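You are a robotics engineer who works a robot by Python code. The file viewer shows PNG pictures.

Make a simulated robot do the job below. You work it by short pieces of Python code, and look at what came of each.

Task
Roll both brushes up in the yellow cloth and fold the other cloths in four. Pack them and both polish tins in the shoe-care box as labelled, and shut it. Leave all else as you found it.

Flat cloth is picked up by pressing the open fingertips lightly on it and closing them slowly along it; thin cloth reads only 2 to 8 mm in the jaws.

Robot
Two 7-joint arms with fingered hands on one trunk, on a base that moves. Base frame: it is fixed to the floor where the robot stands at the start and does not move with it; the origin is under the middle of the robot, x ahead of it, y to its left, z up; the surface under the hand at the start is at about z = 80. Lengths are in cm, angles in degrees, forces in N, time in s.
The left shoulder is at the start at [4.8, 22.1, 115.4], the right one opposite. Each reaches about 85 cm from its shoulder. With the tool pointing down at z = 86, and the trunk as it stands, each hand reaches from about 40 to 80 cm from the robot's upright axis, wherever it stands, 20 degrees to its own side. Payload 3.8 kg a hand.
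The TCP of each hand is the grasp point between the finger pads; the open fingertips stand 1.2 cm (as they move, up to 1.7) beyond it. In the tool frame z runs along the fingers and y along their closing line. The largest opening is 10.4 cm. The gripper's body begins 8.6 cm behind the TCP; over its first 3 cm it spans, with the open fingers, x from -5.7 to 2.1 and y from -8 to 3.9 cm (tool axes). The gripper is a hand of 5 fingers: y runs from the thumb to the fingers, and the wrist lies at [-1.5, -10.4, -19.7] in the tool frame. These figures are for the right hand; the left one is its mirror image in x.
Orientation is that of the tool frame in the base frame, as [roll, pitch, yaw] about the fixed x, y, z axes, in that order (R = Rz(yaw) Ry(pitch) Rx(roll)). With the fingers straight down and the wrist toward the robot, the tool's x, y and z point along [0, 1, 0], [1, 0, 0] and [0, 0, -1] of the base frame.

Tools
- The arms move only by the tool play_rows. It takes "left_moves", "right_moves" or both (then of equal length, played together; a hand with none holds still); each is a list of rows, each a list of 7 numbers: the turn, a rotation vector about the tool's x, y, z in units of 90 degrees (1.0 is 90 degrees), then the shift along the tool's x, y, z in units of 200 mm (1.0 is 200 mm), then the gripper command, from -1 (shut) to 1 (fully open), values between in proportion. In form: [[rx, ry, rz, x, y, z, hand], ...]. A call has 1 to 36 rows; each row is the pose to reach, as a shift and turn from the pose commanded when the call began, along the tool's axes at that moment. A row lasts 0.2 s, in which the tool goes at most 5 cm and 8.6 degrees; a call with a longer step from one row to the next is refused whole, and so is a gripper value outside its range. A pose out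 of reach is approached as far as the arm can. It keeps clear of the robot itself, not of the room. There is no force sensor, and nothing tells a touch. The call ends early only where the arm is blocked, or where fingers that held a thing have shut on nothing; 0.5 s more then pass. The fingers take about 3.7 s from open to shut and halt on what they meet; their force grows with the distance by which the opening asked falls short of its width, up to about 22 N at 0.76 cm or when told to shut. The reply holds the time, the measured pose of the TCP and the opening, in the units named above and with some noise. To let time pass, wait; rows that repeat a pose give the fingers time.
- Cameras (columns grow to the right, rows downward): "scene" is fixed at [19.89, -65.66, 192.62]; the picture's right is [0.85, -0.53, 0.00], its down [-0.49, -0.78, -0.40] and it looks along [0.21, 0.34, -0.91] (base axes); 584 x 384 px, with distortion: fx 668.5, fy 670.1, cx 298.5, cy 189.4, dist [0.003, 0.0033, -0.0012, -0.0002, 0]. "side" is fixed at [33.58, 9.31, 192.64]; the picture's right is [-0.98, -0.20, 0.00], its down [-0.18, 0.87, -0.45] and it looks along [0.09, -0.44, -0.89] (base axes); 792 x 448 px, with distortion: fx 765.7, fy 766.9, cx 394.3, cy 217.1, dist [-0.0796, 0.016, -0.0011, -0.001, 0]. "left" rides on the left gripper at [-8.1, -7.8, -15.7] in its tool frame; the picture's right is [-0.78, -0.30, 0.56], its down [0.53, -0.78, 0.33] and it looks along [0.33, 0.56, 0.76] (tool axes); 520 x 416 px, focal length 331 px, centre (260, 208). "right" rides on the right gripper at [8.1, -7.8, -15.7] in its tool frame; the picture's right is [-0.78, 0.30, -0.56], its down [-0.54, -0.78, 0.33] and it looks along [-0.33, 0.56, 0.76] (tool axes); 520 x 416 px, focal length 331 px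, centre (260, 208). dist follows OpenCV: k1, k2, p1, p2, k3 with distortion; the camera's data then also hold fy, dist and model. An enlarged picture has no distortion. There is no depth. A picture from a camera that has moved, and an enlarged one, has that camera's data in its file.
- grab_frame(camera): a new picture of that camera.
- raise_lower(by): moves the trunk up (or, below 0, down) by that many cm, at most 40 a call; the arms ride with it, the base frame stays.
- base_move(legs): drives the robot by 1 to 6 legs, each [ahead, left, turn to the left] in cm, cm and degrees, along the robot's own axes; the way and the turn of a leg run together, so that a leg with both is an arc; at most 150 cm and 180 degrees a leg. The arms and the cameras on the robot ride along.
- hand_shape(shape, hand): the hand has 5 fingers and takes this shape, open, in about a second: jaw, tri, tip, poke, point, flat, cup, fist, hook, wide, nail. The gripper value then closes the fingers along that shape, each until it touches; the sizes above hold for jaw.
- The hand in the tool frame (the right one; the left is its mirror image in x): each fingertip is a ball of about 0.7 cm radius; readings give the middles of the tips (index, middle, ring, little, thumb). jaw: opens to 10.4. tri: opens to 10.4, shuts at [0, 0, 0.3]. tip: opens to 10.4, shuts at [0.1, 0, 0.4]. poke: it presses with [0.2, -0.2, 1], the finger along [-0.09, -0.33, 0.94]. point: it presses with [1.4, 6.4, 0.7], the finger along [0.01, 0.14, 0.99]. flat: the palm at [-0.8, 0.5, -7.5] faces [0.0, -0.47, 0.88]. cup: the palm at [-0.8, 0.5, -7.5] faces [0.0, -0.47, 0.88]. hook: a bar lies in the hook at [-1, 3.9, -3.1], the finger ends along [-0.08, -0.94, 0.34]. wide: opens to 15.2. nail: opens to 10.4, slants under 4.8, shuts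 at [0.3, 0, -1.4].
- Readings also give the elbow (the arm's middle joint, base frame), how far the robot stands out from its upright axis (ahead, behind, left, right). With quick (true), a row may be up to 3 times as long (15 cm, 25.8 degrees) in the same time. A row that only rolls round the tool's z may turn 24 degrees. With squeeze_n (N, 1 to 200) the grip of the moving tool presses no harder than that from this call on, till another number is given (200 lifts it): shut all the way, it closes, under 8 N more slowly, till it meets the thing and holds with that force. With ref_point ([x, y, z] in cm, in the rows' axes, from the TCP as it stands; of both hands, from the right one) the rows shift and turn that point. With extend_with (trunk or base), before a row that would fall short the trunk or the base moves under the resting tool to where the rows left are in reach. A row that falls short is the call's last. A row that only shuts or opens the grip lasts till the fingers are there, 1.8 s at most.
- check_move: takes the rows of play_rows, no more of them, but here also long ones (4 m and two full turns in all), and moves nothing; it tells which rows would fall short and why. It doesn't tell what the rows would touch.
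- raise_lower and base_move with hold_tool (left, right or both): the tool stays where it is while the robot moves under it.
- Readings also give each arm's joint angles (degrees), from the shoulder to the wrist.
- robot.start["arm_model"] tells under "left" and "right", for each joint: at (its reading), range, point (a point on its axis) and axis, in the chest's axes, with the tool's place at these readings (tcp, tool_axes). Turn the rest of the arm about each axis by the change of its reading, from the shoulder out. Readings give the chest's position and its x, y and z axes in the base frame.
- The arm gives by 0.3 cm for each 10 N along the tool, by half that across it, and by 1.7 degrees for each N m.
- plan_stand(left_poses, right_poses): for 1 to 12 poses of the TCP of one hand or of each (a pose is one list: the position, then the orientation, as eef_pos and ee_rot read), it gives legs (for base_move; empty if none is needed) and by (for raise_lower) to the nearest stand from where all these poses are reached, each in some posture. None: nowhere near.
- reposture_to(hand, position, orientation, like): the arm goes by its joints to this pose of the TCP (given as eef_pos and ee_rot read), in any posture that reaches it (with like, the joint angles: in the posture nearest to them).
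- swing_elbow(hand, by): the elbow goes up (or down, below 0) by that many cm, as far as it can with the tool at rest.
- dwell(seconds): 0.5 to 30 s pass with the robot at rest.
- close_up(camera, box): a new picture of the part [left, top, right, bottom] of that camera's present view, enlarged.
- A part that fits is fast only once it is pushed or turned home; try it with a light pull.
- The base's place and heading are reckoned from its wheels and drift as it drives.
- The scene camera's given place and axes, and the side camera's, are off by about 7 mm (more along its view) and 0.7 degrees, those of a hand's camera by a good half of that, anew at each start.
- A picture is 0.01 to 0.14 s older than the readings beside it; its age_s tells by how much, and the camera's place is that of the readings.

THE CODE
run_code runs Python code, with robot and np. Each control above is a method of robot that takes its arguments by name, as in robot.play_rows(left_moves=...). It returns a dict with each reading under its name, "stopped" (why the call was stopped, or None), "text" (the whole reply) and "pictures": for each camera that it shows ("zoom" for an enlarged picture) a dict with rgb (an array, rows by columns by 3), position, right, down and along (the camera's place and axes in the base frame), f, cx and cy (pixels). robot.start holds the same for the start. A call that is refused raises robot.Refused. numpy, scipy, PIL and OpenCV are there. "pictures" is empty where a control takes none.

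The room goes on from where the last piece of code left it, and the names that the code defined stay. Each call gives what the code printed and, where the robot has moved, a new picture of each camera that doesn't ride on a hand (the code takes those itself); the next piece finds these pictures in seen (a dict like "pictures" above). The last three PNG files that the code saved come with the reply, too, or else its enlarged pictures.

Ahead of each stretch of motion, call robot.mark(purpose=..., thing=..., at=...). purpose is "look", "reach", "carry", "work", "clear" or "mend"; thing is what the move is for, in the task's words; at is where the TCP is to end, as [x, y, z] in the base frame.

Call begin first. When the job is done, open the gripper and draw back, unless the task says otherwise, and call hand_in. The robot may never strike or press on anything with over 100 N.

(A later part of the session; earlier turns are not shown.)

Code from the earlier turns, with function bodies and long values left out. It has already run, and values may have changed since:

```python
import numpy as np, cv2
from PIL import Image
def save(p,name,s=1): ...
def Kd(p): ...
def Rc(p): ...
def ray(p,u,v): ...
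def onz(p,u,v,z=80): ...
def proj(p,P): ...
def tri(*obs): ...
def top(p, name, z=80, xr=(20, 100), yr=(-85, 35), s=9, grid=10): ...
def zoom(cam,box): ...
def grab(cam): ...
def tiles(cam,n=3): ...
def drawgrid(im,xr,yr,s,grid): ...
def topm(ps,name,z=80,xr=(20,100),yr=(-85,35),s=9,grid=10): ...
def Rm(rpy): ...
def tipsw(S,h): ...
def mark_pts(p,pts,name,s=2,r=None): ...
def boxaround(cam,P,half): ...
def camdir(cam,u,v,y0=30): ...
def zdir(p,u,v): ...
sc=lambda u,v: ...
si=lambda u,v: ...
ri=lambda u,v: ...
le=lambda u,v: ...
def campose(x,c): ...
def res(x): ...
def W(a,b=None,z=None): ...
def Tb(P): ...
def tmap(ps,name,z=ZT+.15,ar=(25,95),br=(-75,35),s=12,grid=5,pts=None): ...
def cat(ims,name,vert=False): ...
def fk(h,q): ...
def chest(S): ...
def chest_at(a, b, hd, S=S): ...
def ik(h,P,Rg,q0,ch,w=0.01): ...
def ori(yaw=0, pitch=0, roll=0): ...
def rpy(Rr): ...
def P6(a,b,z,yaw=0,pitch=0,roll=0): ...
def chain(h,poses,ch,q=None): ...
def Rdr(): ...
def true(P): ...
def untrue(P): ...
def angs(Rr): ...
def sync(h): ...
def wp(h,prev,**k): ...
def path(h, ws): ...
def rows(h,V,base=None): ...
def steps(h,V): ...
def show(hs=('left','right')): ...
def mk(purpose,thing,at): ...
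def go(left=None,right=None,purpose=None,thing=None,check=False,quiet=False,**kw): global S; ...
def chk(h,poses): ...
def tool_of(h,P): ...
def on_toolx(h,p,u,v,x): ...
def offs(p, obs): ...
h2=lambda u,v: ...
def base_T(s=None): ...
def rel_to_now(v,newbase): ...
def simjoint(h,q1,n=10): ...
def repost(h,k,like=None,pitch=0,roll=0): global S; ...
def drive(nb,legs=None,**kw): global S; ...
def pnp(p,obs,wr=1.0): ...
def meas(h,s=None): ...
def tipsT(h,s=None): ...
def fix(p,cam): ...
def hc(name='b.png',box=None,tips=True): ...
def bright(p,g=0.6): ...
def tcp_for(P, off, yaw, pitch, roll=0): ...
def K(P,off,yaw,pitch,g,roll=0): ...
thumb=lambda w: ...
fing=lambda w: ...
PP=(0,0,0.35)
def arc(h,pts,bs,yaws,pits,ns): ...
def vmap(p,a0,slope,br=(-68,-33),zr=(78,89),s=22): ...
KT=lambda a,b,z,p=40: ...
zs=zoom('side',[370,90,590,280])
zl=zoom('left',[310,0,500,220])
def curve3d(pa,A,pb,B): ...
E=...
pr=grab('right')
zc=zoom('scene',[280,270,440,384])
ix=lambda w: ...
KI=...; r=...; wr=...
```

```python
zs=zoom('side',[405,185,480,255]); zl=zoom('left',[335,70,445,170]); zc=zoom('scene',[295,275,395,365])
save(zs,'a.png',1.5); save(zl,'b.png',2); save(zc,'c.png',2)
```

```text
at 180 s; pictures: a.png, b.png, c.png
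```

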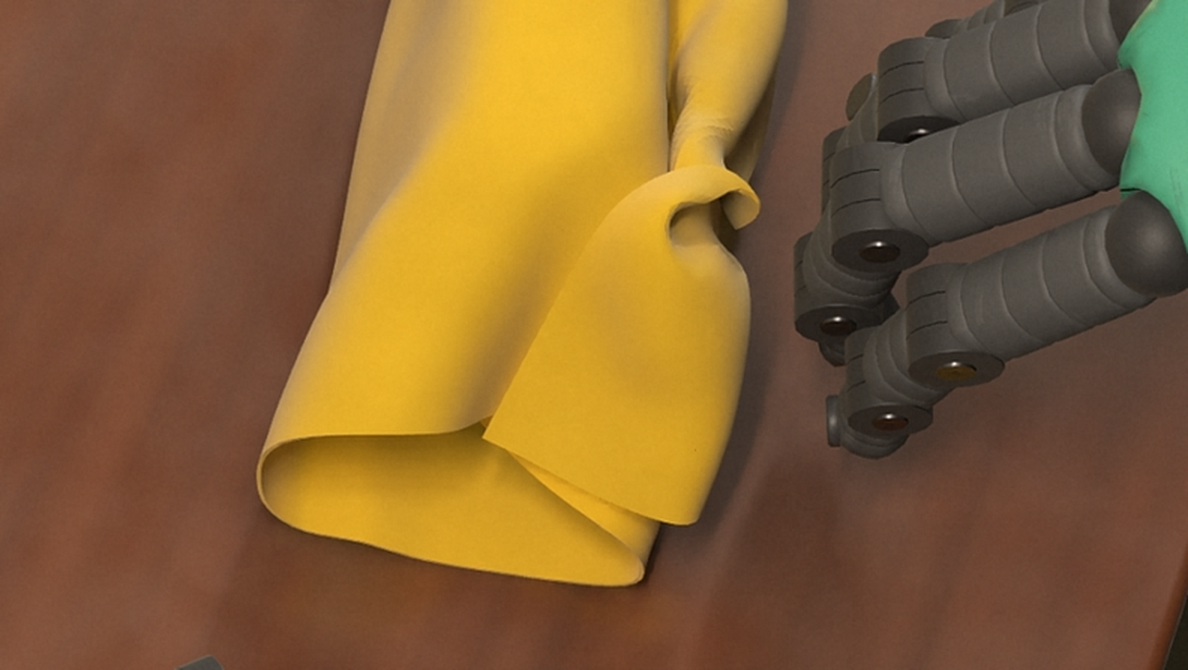

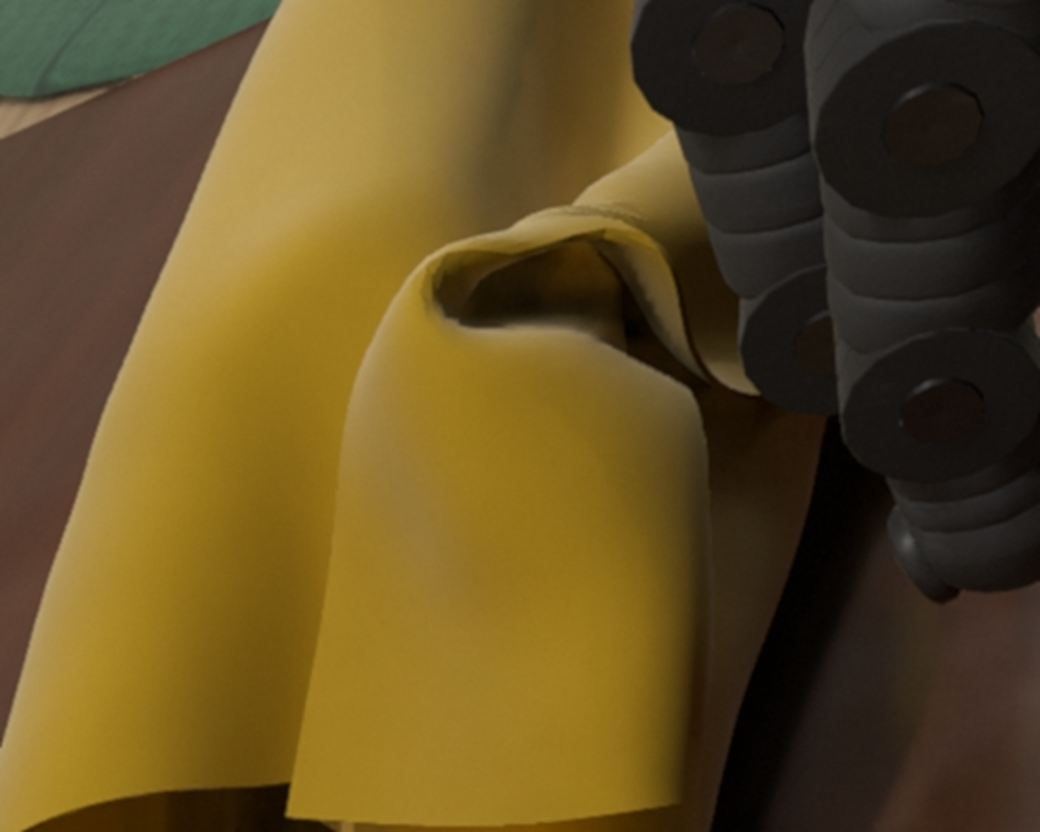

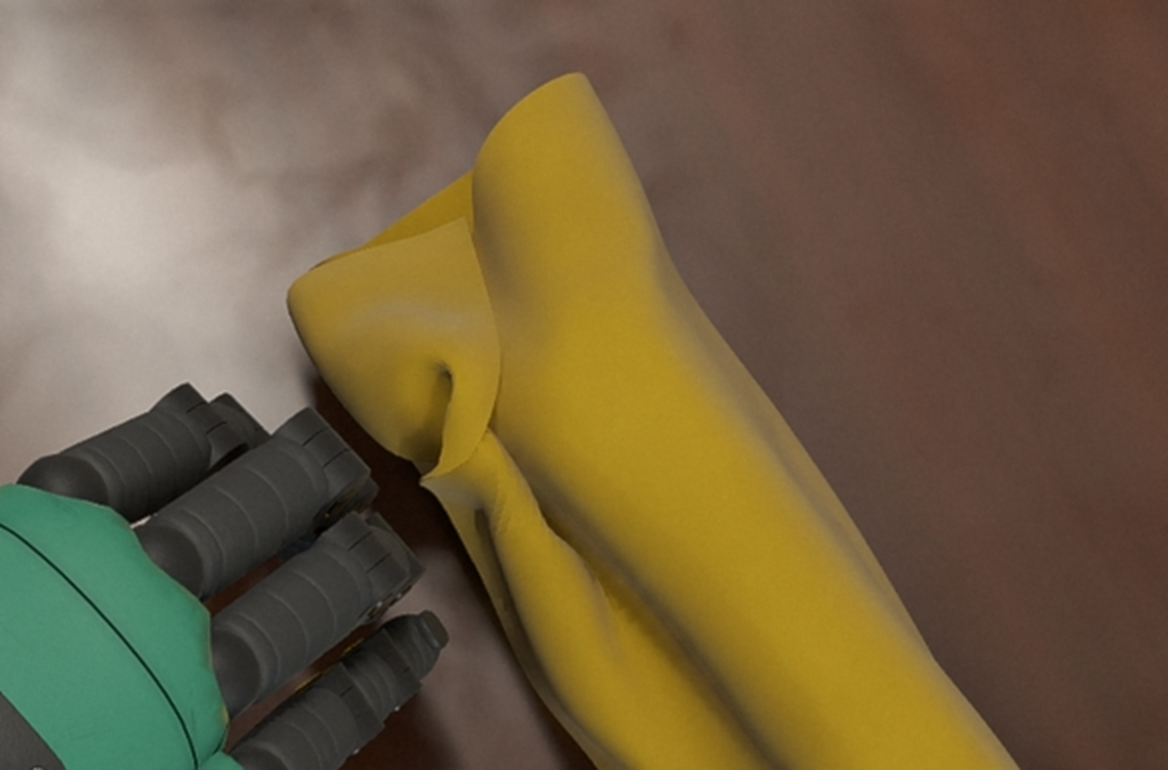

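```python
def t2(a,b): 
    P,e=tri((zs,a[0]/1.5,a[1]/1.5),(zc,b[0]/2,b[1]/2)); print(Tb(P).round(2),e)
t2((757,207),(422,483)); t2((705,128),(505,505)); t2((484,435),(463,218)); t2((672,170),(488,428)); t2((695,523),(290,290)); t2((668,80),(570,548))
save(zoom('right',[215,110,375,270]),'a.png',2)
tmap(zoom('side',[370,90,590,280]),'b.png',z=83.5,ar=(36,53),br=(-68,-33),s=30)
```

```text
[ 41.46 -43.25  84.53] [0.01, 0.01]
[ 42.69 -44.33  84.69] [0.03, 0.03]
[ 44.71 -38.63  82.57] [0.0, 0.0]
[ 42.93 -43.02  85.39] [0.01, 0.01]
[ 40.98 -38.39  82.26] [0.09, 0.09]
[ 43.59 -45.45  83.87] [0.08, 0.08]
at 180 s; pictures: a.png, b.png
```

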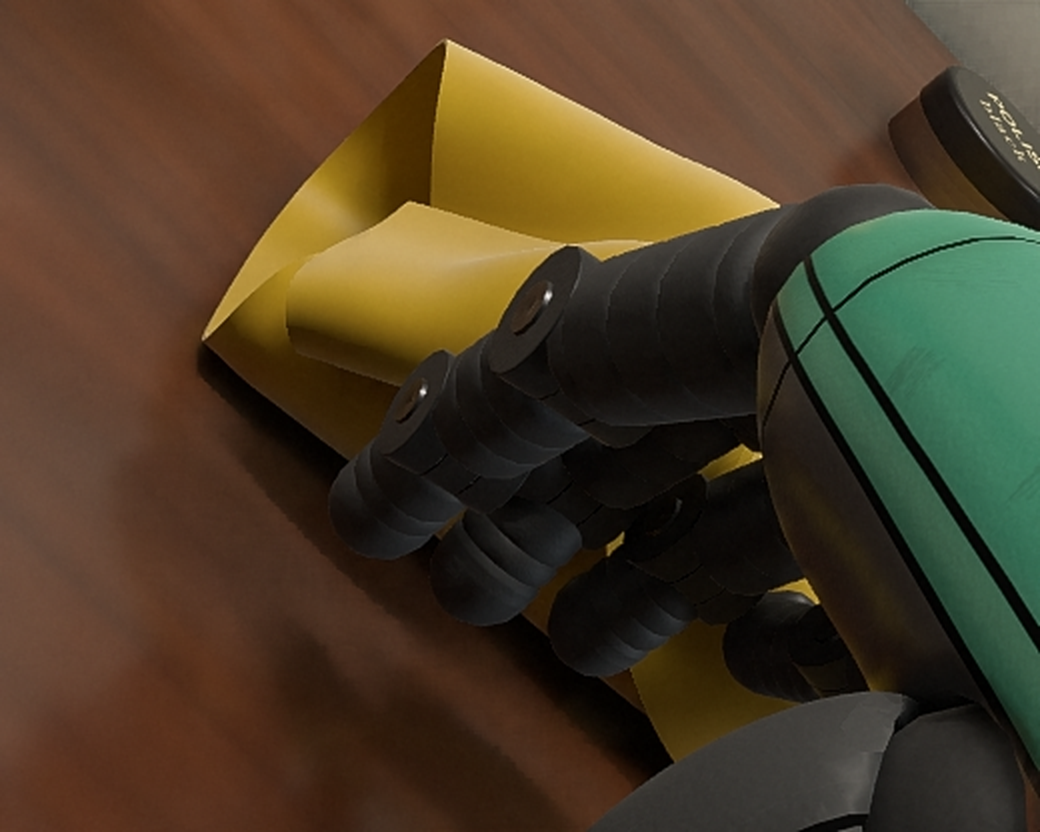

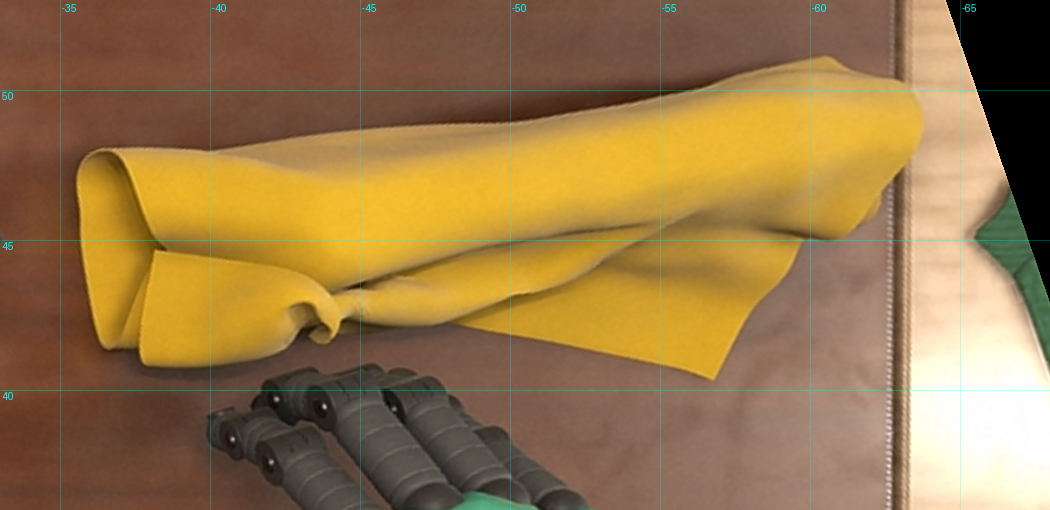

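```python
wr=[(5,K((40.5,-43.6,86.3),PP,14,26,5.2)),(4,K((41.7,-43.5,85.2),PP,12,30,3.4)),(7,K((41.95,-43.45,84.6),PP,12,30,0))]
w2=[(6,K((37.9,-42.6,82.0),PP,12,34,0))]
r=go(right=wr+w2,check=True)
if 'every row' in r['text']:
    go(right=wr,purpose='mend',thing='yellow cloth',squeeze_n=10)
    hc('a.png',tips=False)
    save(zoom('left',[335,50,465,170]),'c.png',1.5)
```

```text
22 {'right': (np.float64(1.99), np.float64(3.15))} every row is in reach
right fingertips at the last pose, as now bent (base frame): [[35.7, -46.6, 84.2], [35.9, -48.3, 84.2], [35.9, -49.9, 84.6], [35.2, -51.6, 85.8], [27.9, -47.9, 79.0]]
right meas [ 41.74 -43.44  84.92  12.1   30.    -0.  ] w 0.0 cmd [ 41.78 -43.49  84.9   12.    30.     0.     0.  ] q [  0  27 -40 133 -27 -56  45]
at 186 s; pictures: scene, side, a.png, c.png
```

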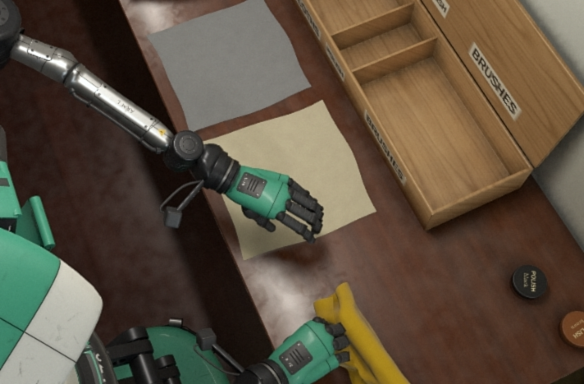

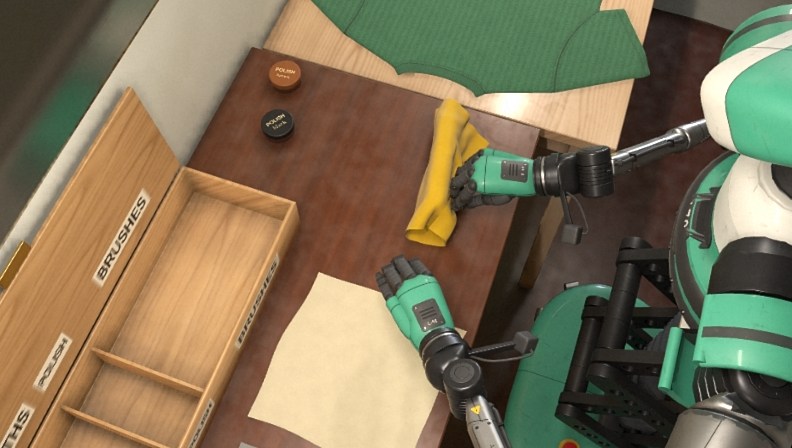

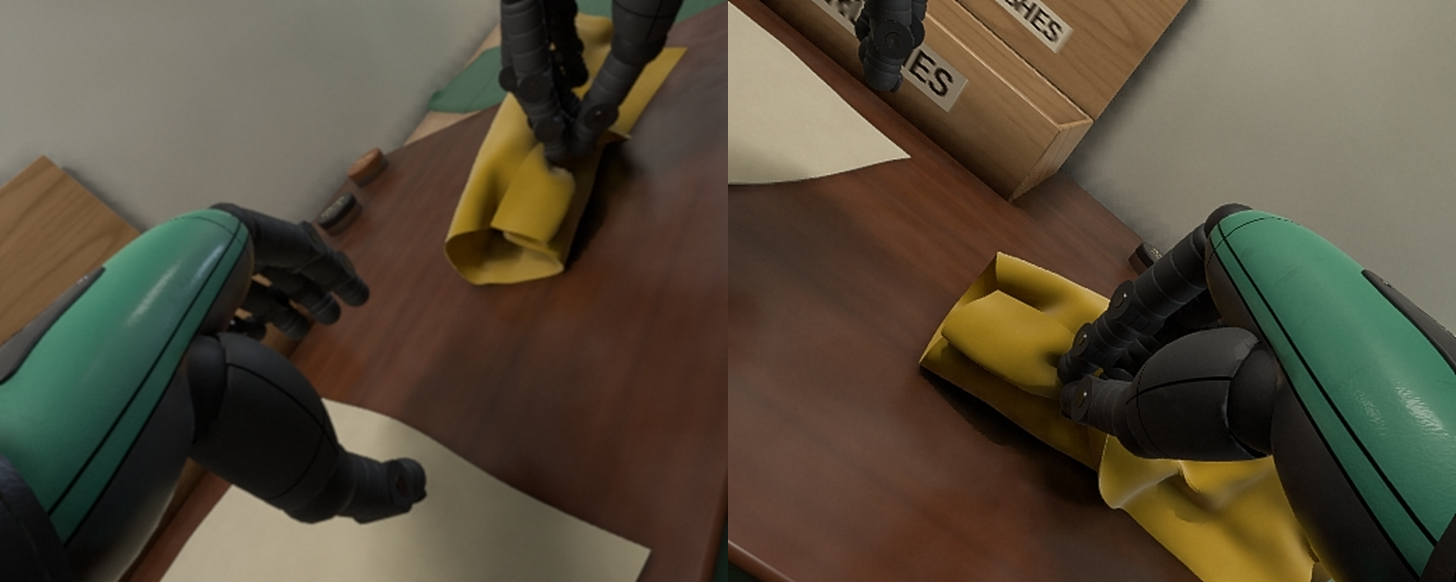

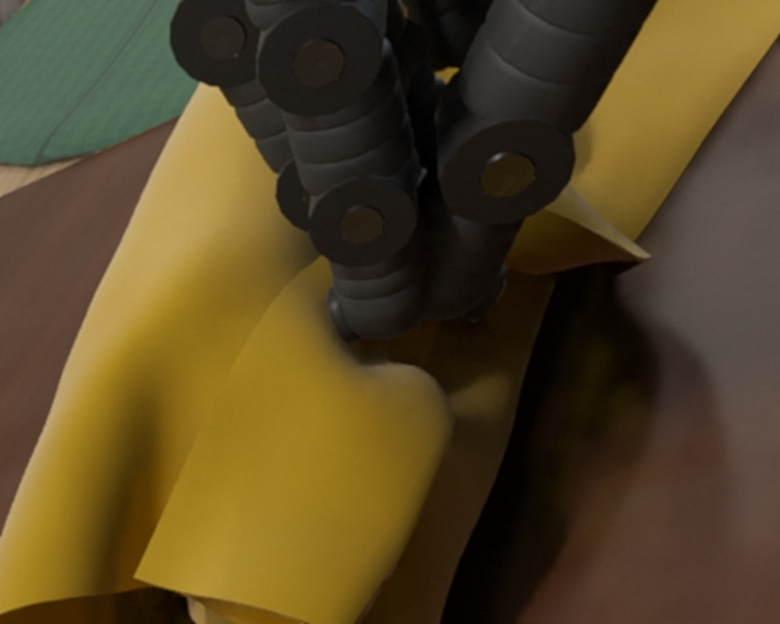

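```python
go(right=w2,purpose='mend',thing='yellow cloth')
hc('a.png',tips=False)
save(zoom('side',[370,90,590,280]),'b.png'); save(zoom('left',[310,20,500,220]),'c.png',1.5)
```

```text
right meas [ 37.67 -42.66  82.29  12.24  34.1   -0.24] w 0.0 cmd [ 37.71 -42.64  82.29  12.    34.     0.     0.  ] q [-10  28 -43 133 -45 -48  55]
at 188 s; pictures: scene, side, a.png, b.png, c.png
```

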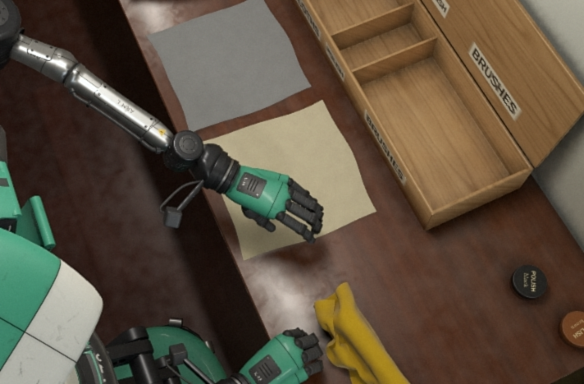

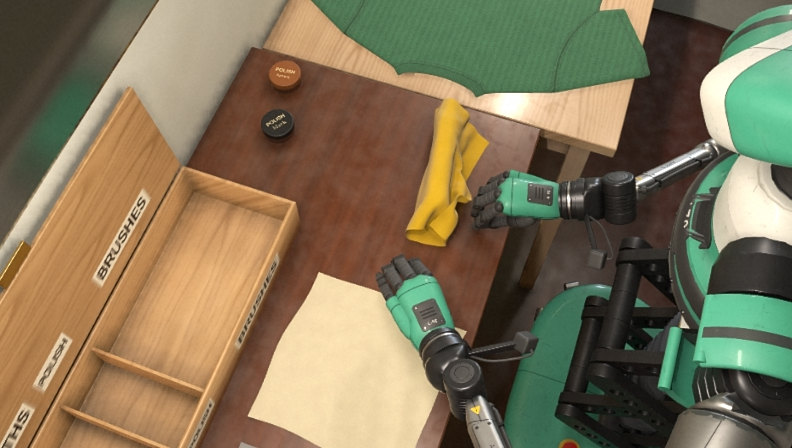

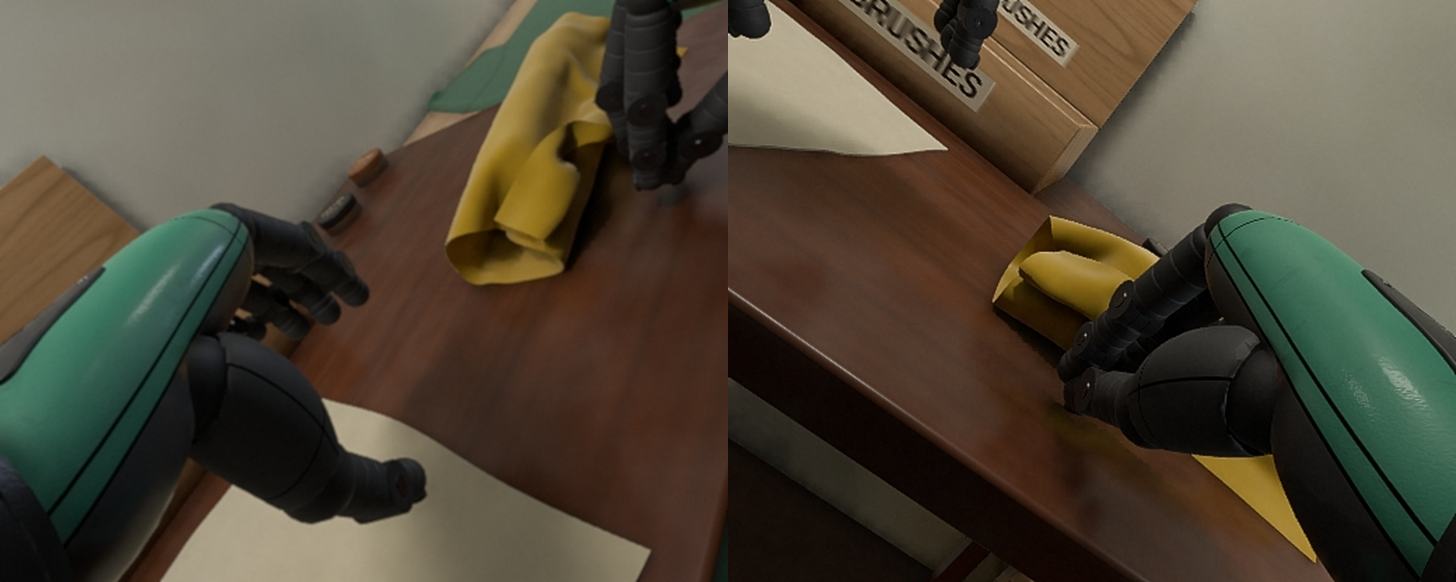

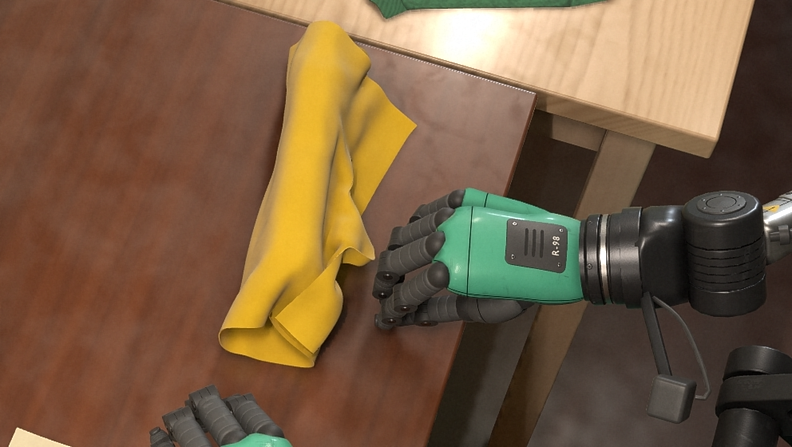

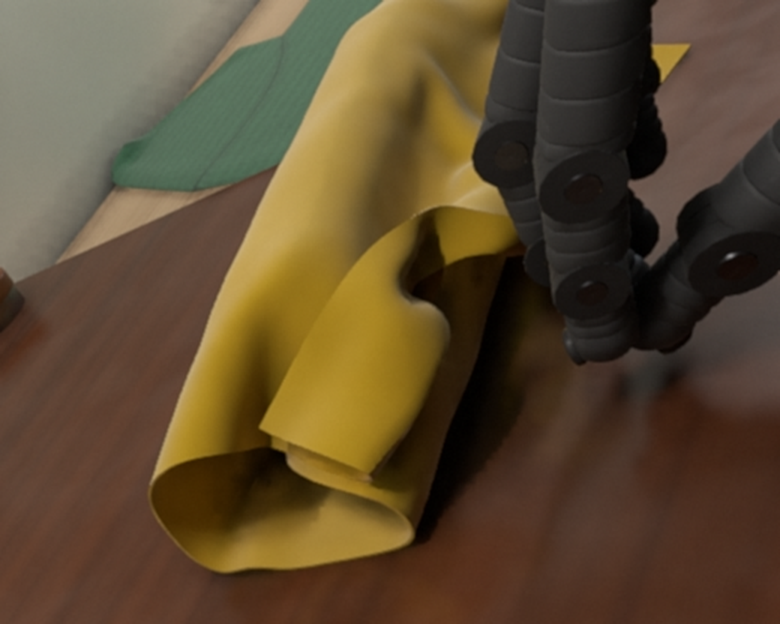

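```python
zs=zoom('side',[405,175,490,255]); zl=zoom('left',[335,50,465,170]); zc=zoom('scene',[295,275,395,384])
save(zs,'a.png',1.5); save(zoom('left',[385,60,465,130]),'b.png',2); save(zc,'c.png',2)
```

```text
at 188 s; pictures: a.png, b.png, c.png
```

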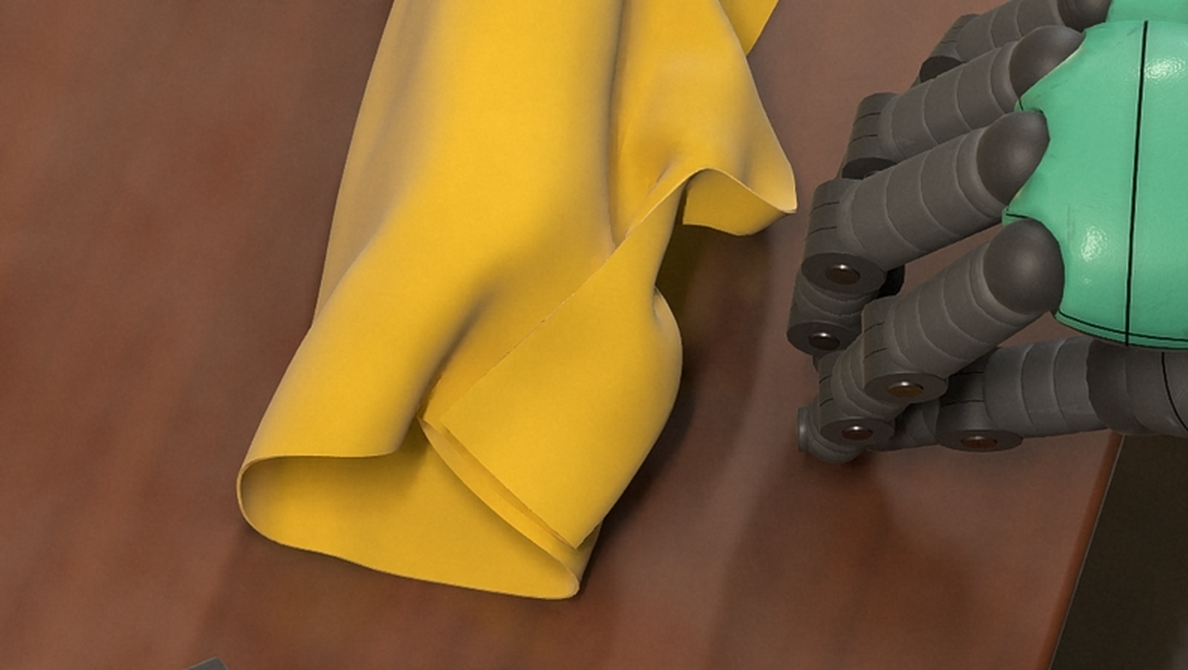

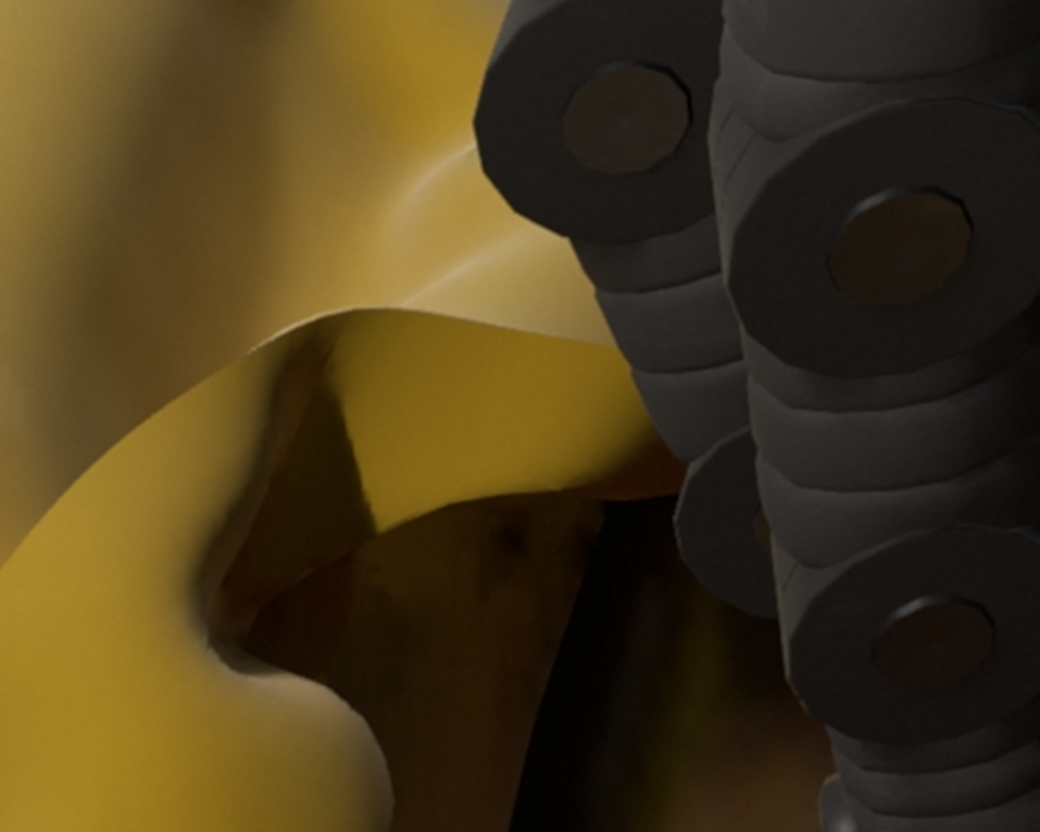

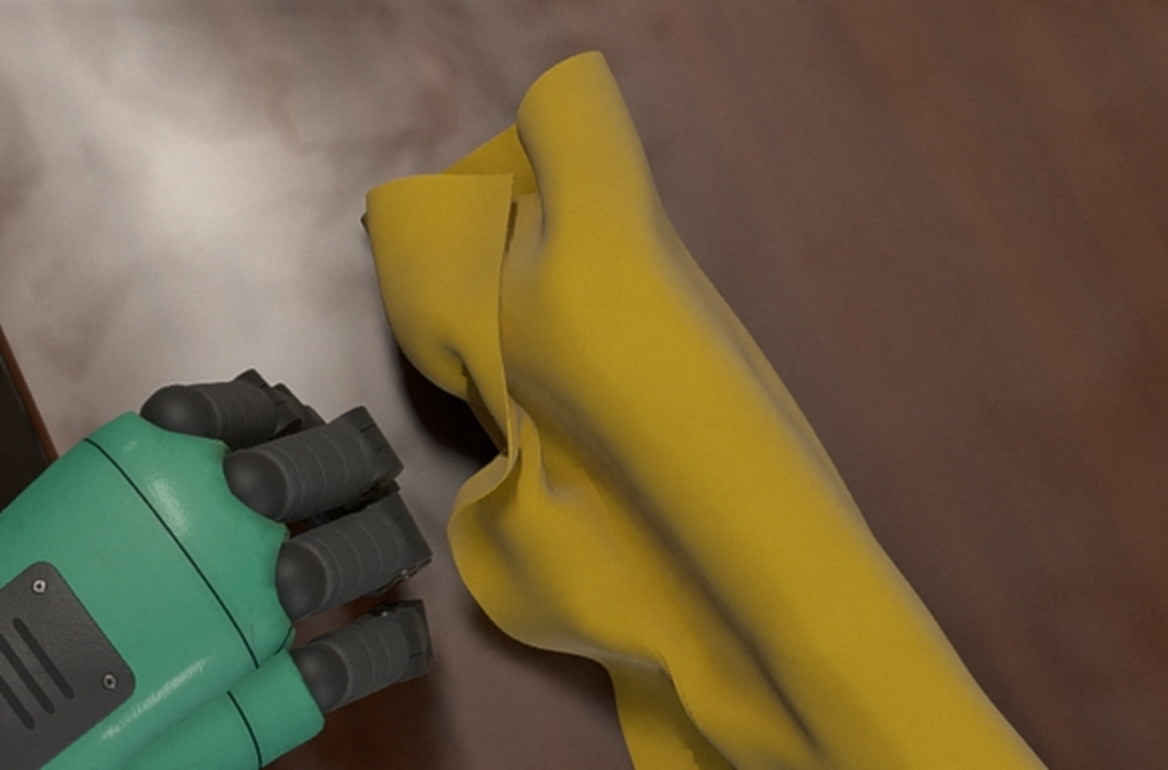

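```python
E=curve3d(zs,np.array([(440,422),(545,320),(610,255),(660,200),(700,168),(745,185),(797,210)])/1.5,zc,np.array([(513,175),(502,270),(503,350),(512,410),(517,455),(500,485),(465,505),(448,530)])/2)
t2((615,150),(610,470)); t2((660,295),(455,350)); t2((740,235),(505,455))
```

```text
[293.33333333 281.33333333] [ 45.2 -39.1  83.3] [0.01, 0.01] [256.  89.]
[363.33333333 213.33333333] [ 43.8 -41.1  84.6] [0.01, 0.01] [251. 135.]
[406.66666667 170.        ] [ 43.  -42.8  84.8] [0.01, 0.01] [251. 173.]
[440.         133.33333333] [ 42.5 -44.4  84.6] [0.0, 0.0] [257. 211.]
[466.66666667 112.        ] [ 42.  -45.2  84.7] [0.0, 0.0] [255. 233.]
[496.66666667 123.33333333] [ 41.1 -45.5  84.1] [0.01, 0.01] [239. 249.]
[531.33333333 140.        ] [ 40.1 -45.7  83.4] [0.09, 0.09] [224. 265.]
[ 44.02 -46.03  82.99] [0.2, 0.2]
[ 41.96 -42.35  84.71] [0.07, 0.07]
[ 41.51 -44.76  83.58] [0.61, 0.61]
at 188 s; pictures: none, as the robot has not moved
```

```python
KF=lambda a,b,z,w,y=8,p=34:K((a,b,z),fing(w),y,p,w)
wr=[(4,KF(41.0,-44.2,86.6,1.8)),(3,KF(43.6,-44.5,86.5,2.4)),(3,KF(43.55,-44.5,83.95,2.4)),(6,K((42.25,-44.55,83.3),PP,8,34,0))]
w2=[(6,K((38.0,-43.6,81.9),PP,10,34,0))]
r=go(right=wr+w2,check=True)
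if 'every row' in r['text']:
    go(right=wr,purpose='mend',thing='yellow cloth',squeeze_n=10)
    a=Image.fromarray(zoom('left',[335,50,465,170])['rgb'])
    go(right=w2)
    cat([a,Image.fromarray(zoom('left',[335,50,495,190])['rgb'])],'c.png')
    hc('a.png',tips=False)
    save(zoom('side',[370,90,590,280]),'b.png')
```

```text
22 {'right': (np.float64(1.44), np.float64(1.35))} every row is in reach
right fingertips at the last pose, as now bent (base frame): [[32.3, -47.9, 81.7], [32.2, -49.7, 81.6], [32.2, -51.3, 81.9], [31.6, -52.8, 83.1], [31.4, -48.6, 81.3]]
right meas [ 42.04 -44.65  83.56   8.34  34.1   -0.24] w 0.66 cmd [ 42.06 -44.58  83.59   8.    34.     0.     0.  ] q [ -4  26 -39 131 -38 -50  51]
right meas [ 37.8  -43.59  82.16   9.97  34.1   -0.12] w 0.27 cmd [ 37.81 -43.63  82.19  10.    34.     0.     0.  ] q [-12  27 -41 133 -47 -48  55]
at 194 s; pictures: scene, side, c.png, a.png, b.png
```

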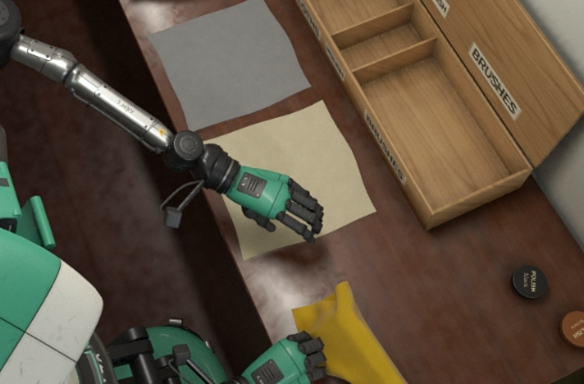

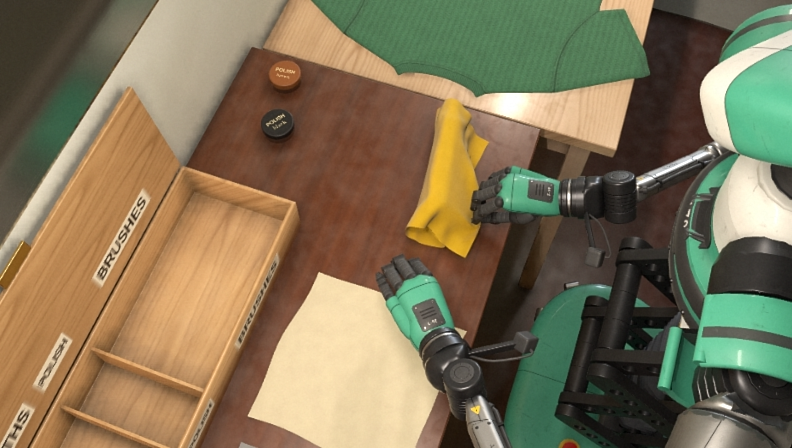

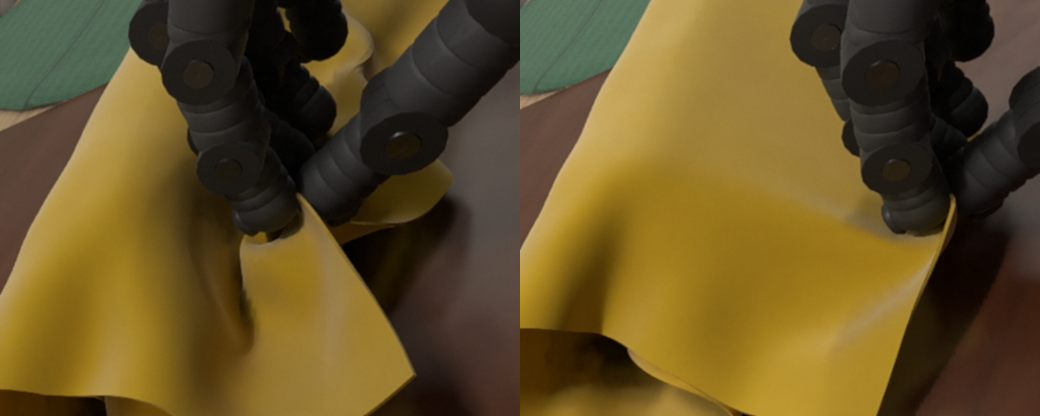

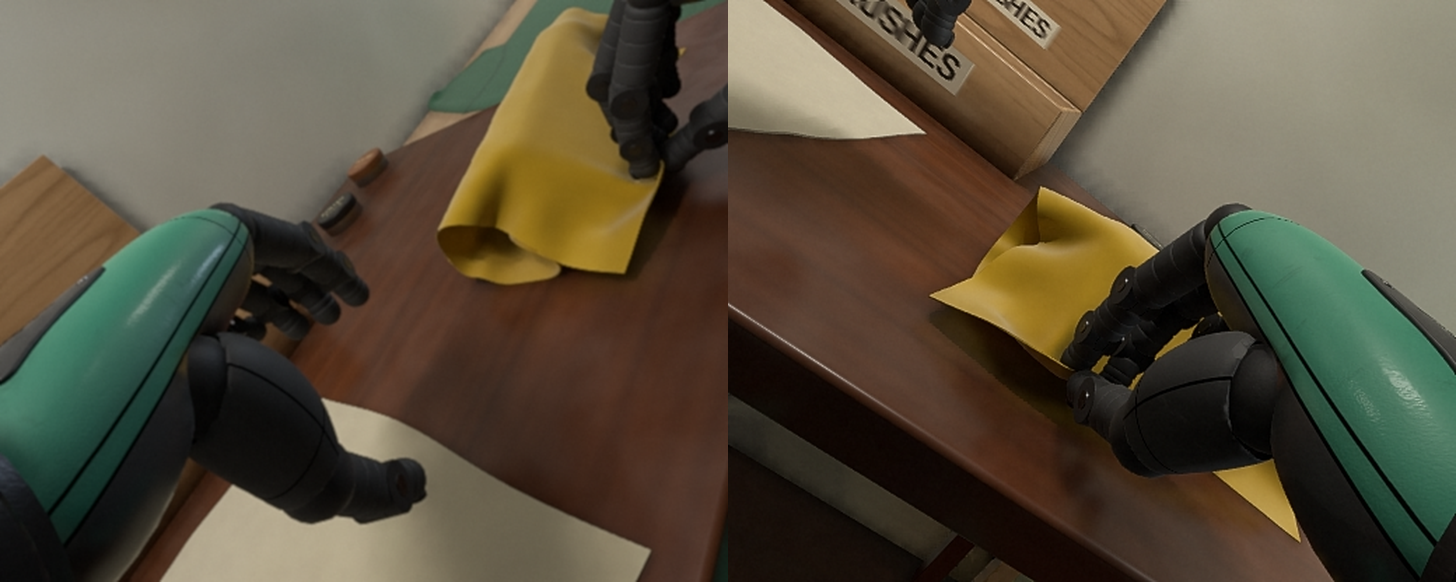

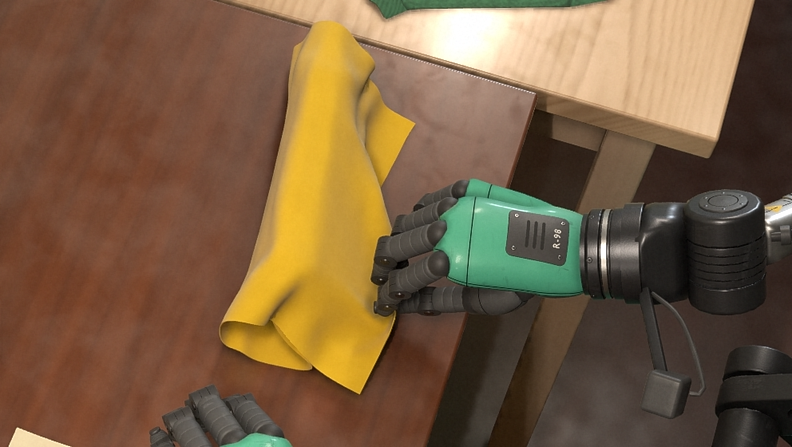

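```python
go(right=[(3,K((39.6,-43.9,81.75),PP,10,34,0))],purpose='work',thing='yellow cloth',quiet=True)
go(right=[(3,dict(g=1.8,dz=0.45)),(3,dict(da=-2.6,dz=0.9,g=2.6)),(5,dict(a=37.5,b=-46,z=86.5,yaw=22,pitch=34,g=5))],purpose='clear',thing='yellow cloth')
save(zoom('side',[370,90,590,280]),'b.png'); save(zoom('left',[310,20,500,220]),'c.png',1.5)
```

```text
right meas [ 37.48 -45.99  86.54  22.17  34.    -0.12] w 4.86 cmd [ 37.5 -46.   86.5  22.   34.    0.    5. ] q [ -9  45 -35 143 -24 -43  50]
at 198 s; pictures: scene, side, b.png, c.png
```

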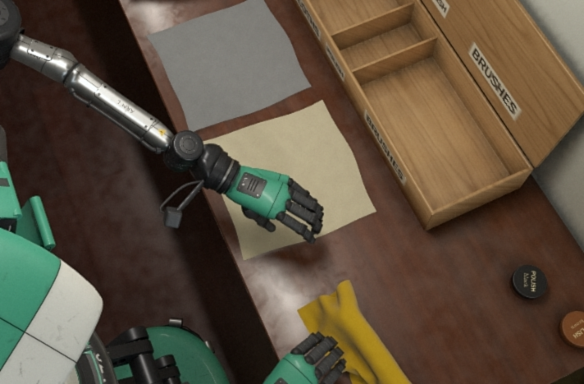

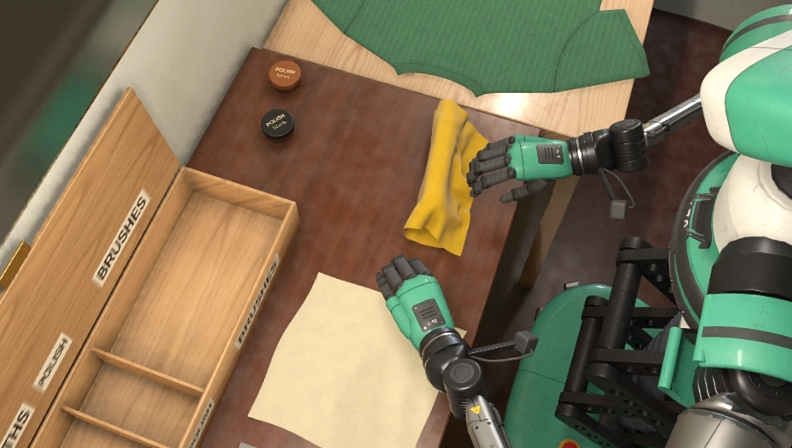

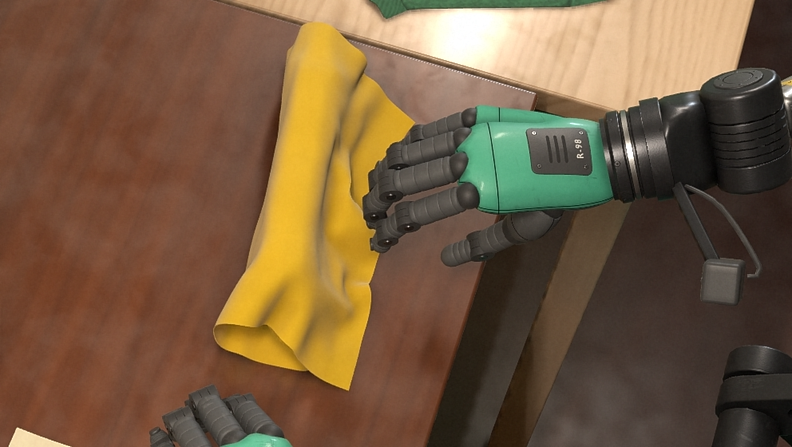

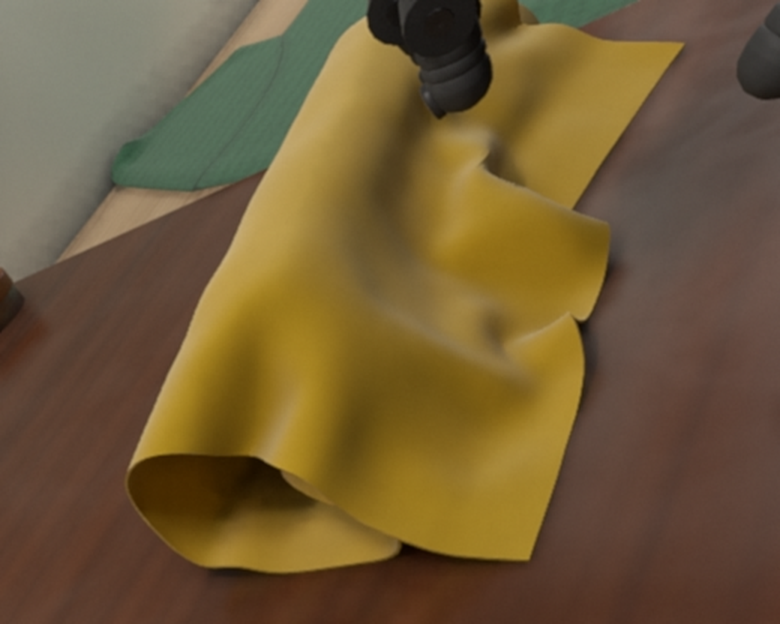

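```python
mk('reach','cream cloth',[30,-20,86.5])
drive((-8,-13,0))
pl=grab('left'); pr=grab('right'); save(pl,'a.png',2); save(pr,'b.png',2)
tmap([zoom('side',[200,240,520,448])],'c.png',ar=(28,68),br=(-32,8),s=18)
```

```text
legs [[-7.1039415795661505, 26.276678713357235, 0.7999999999999998]]
None [-9.63, -11.96, -7.2] [ -8.06 -13.07   0.  ] [-8.65, -11.89, 115.86] 200.6
left meas [ 35.93   1.29  87.06 -47.46  28.     0.34] w 6.93 cmd [ 35.93   1.29  87.06 -47.46  28.     0.34   7.  ] q [  99   79 -123  128  -16   -5   88]
right meas [ 30.71 -18.71  86.5   22.6   34.     0.  ] w 4.89 cmd [ 30.71 -18.71  86.5   22.6   34.     0.     5.  ] q [ -9  45 -35 143 -24 -43  50]
at 201 s; pictures: scene, side, a.png, b.png, c.png
```

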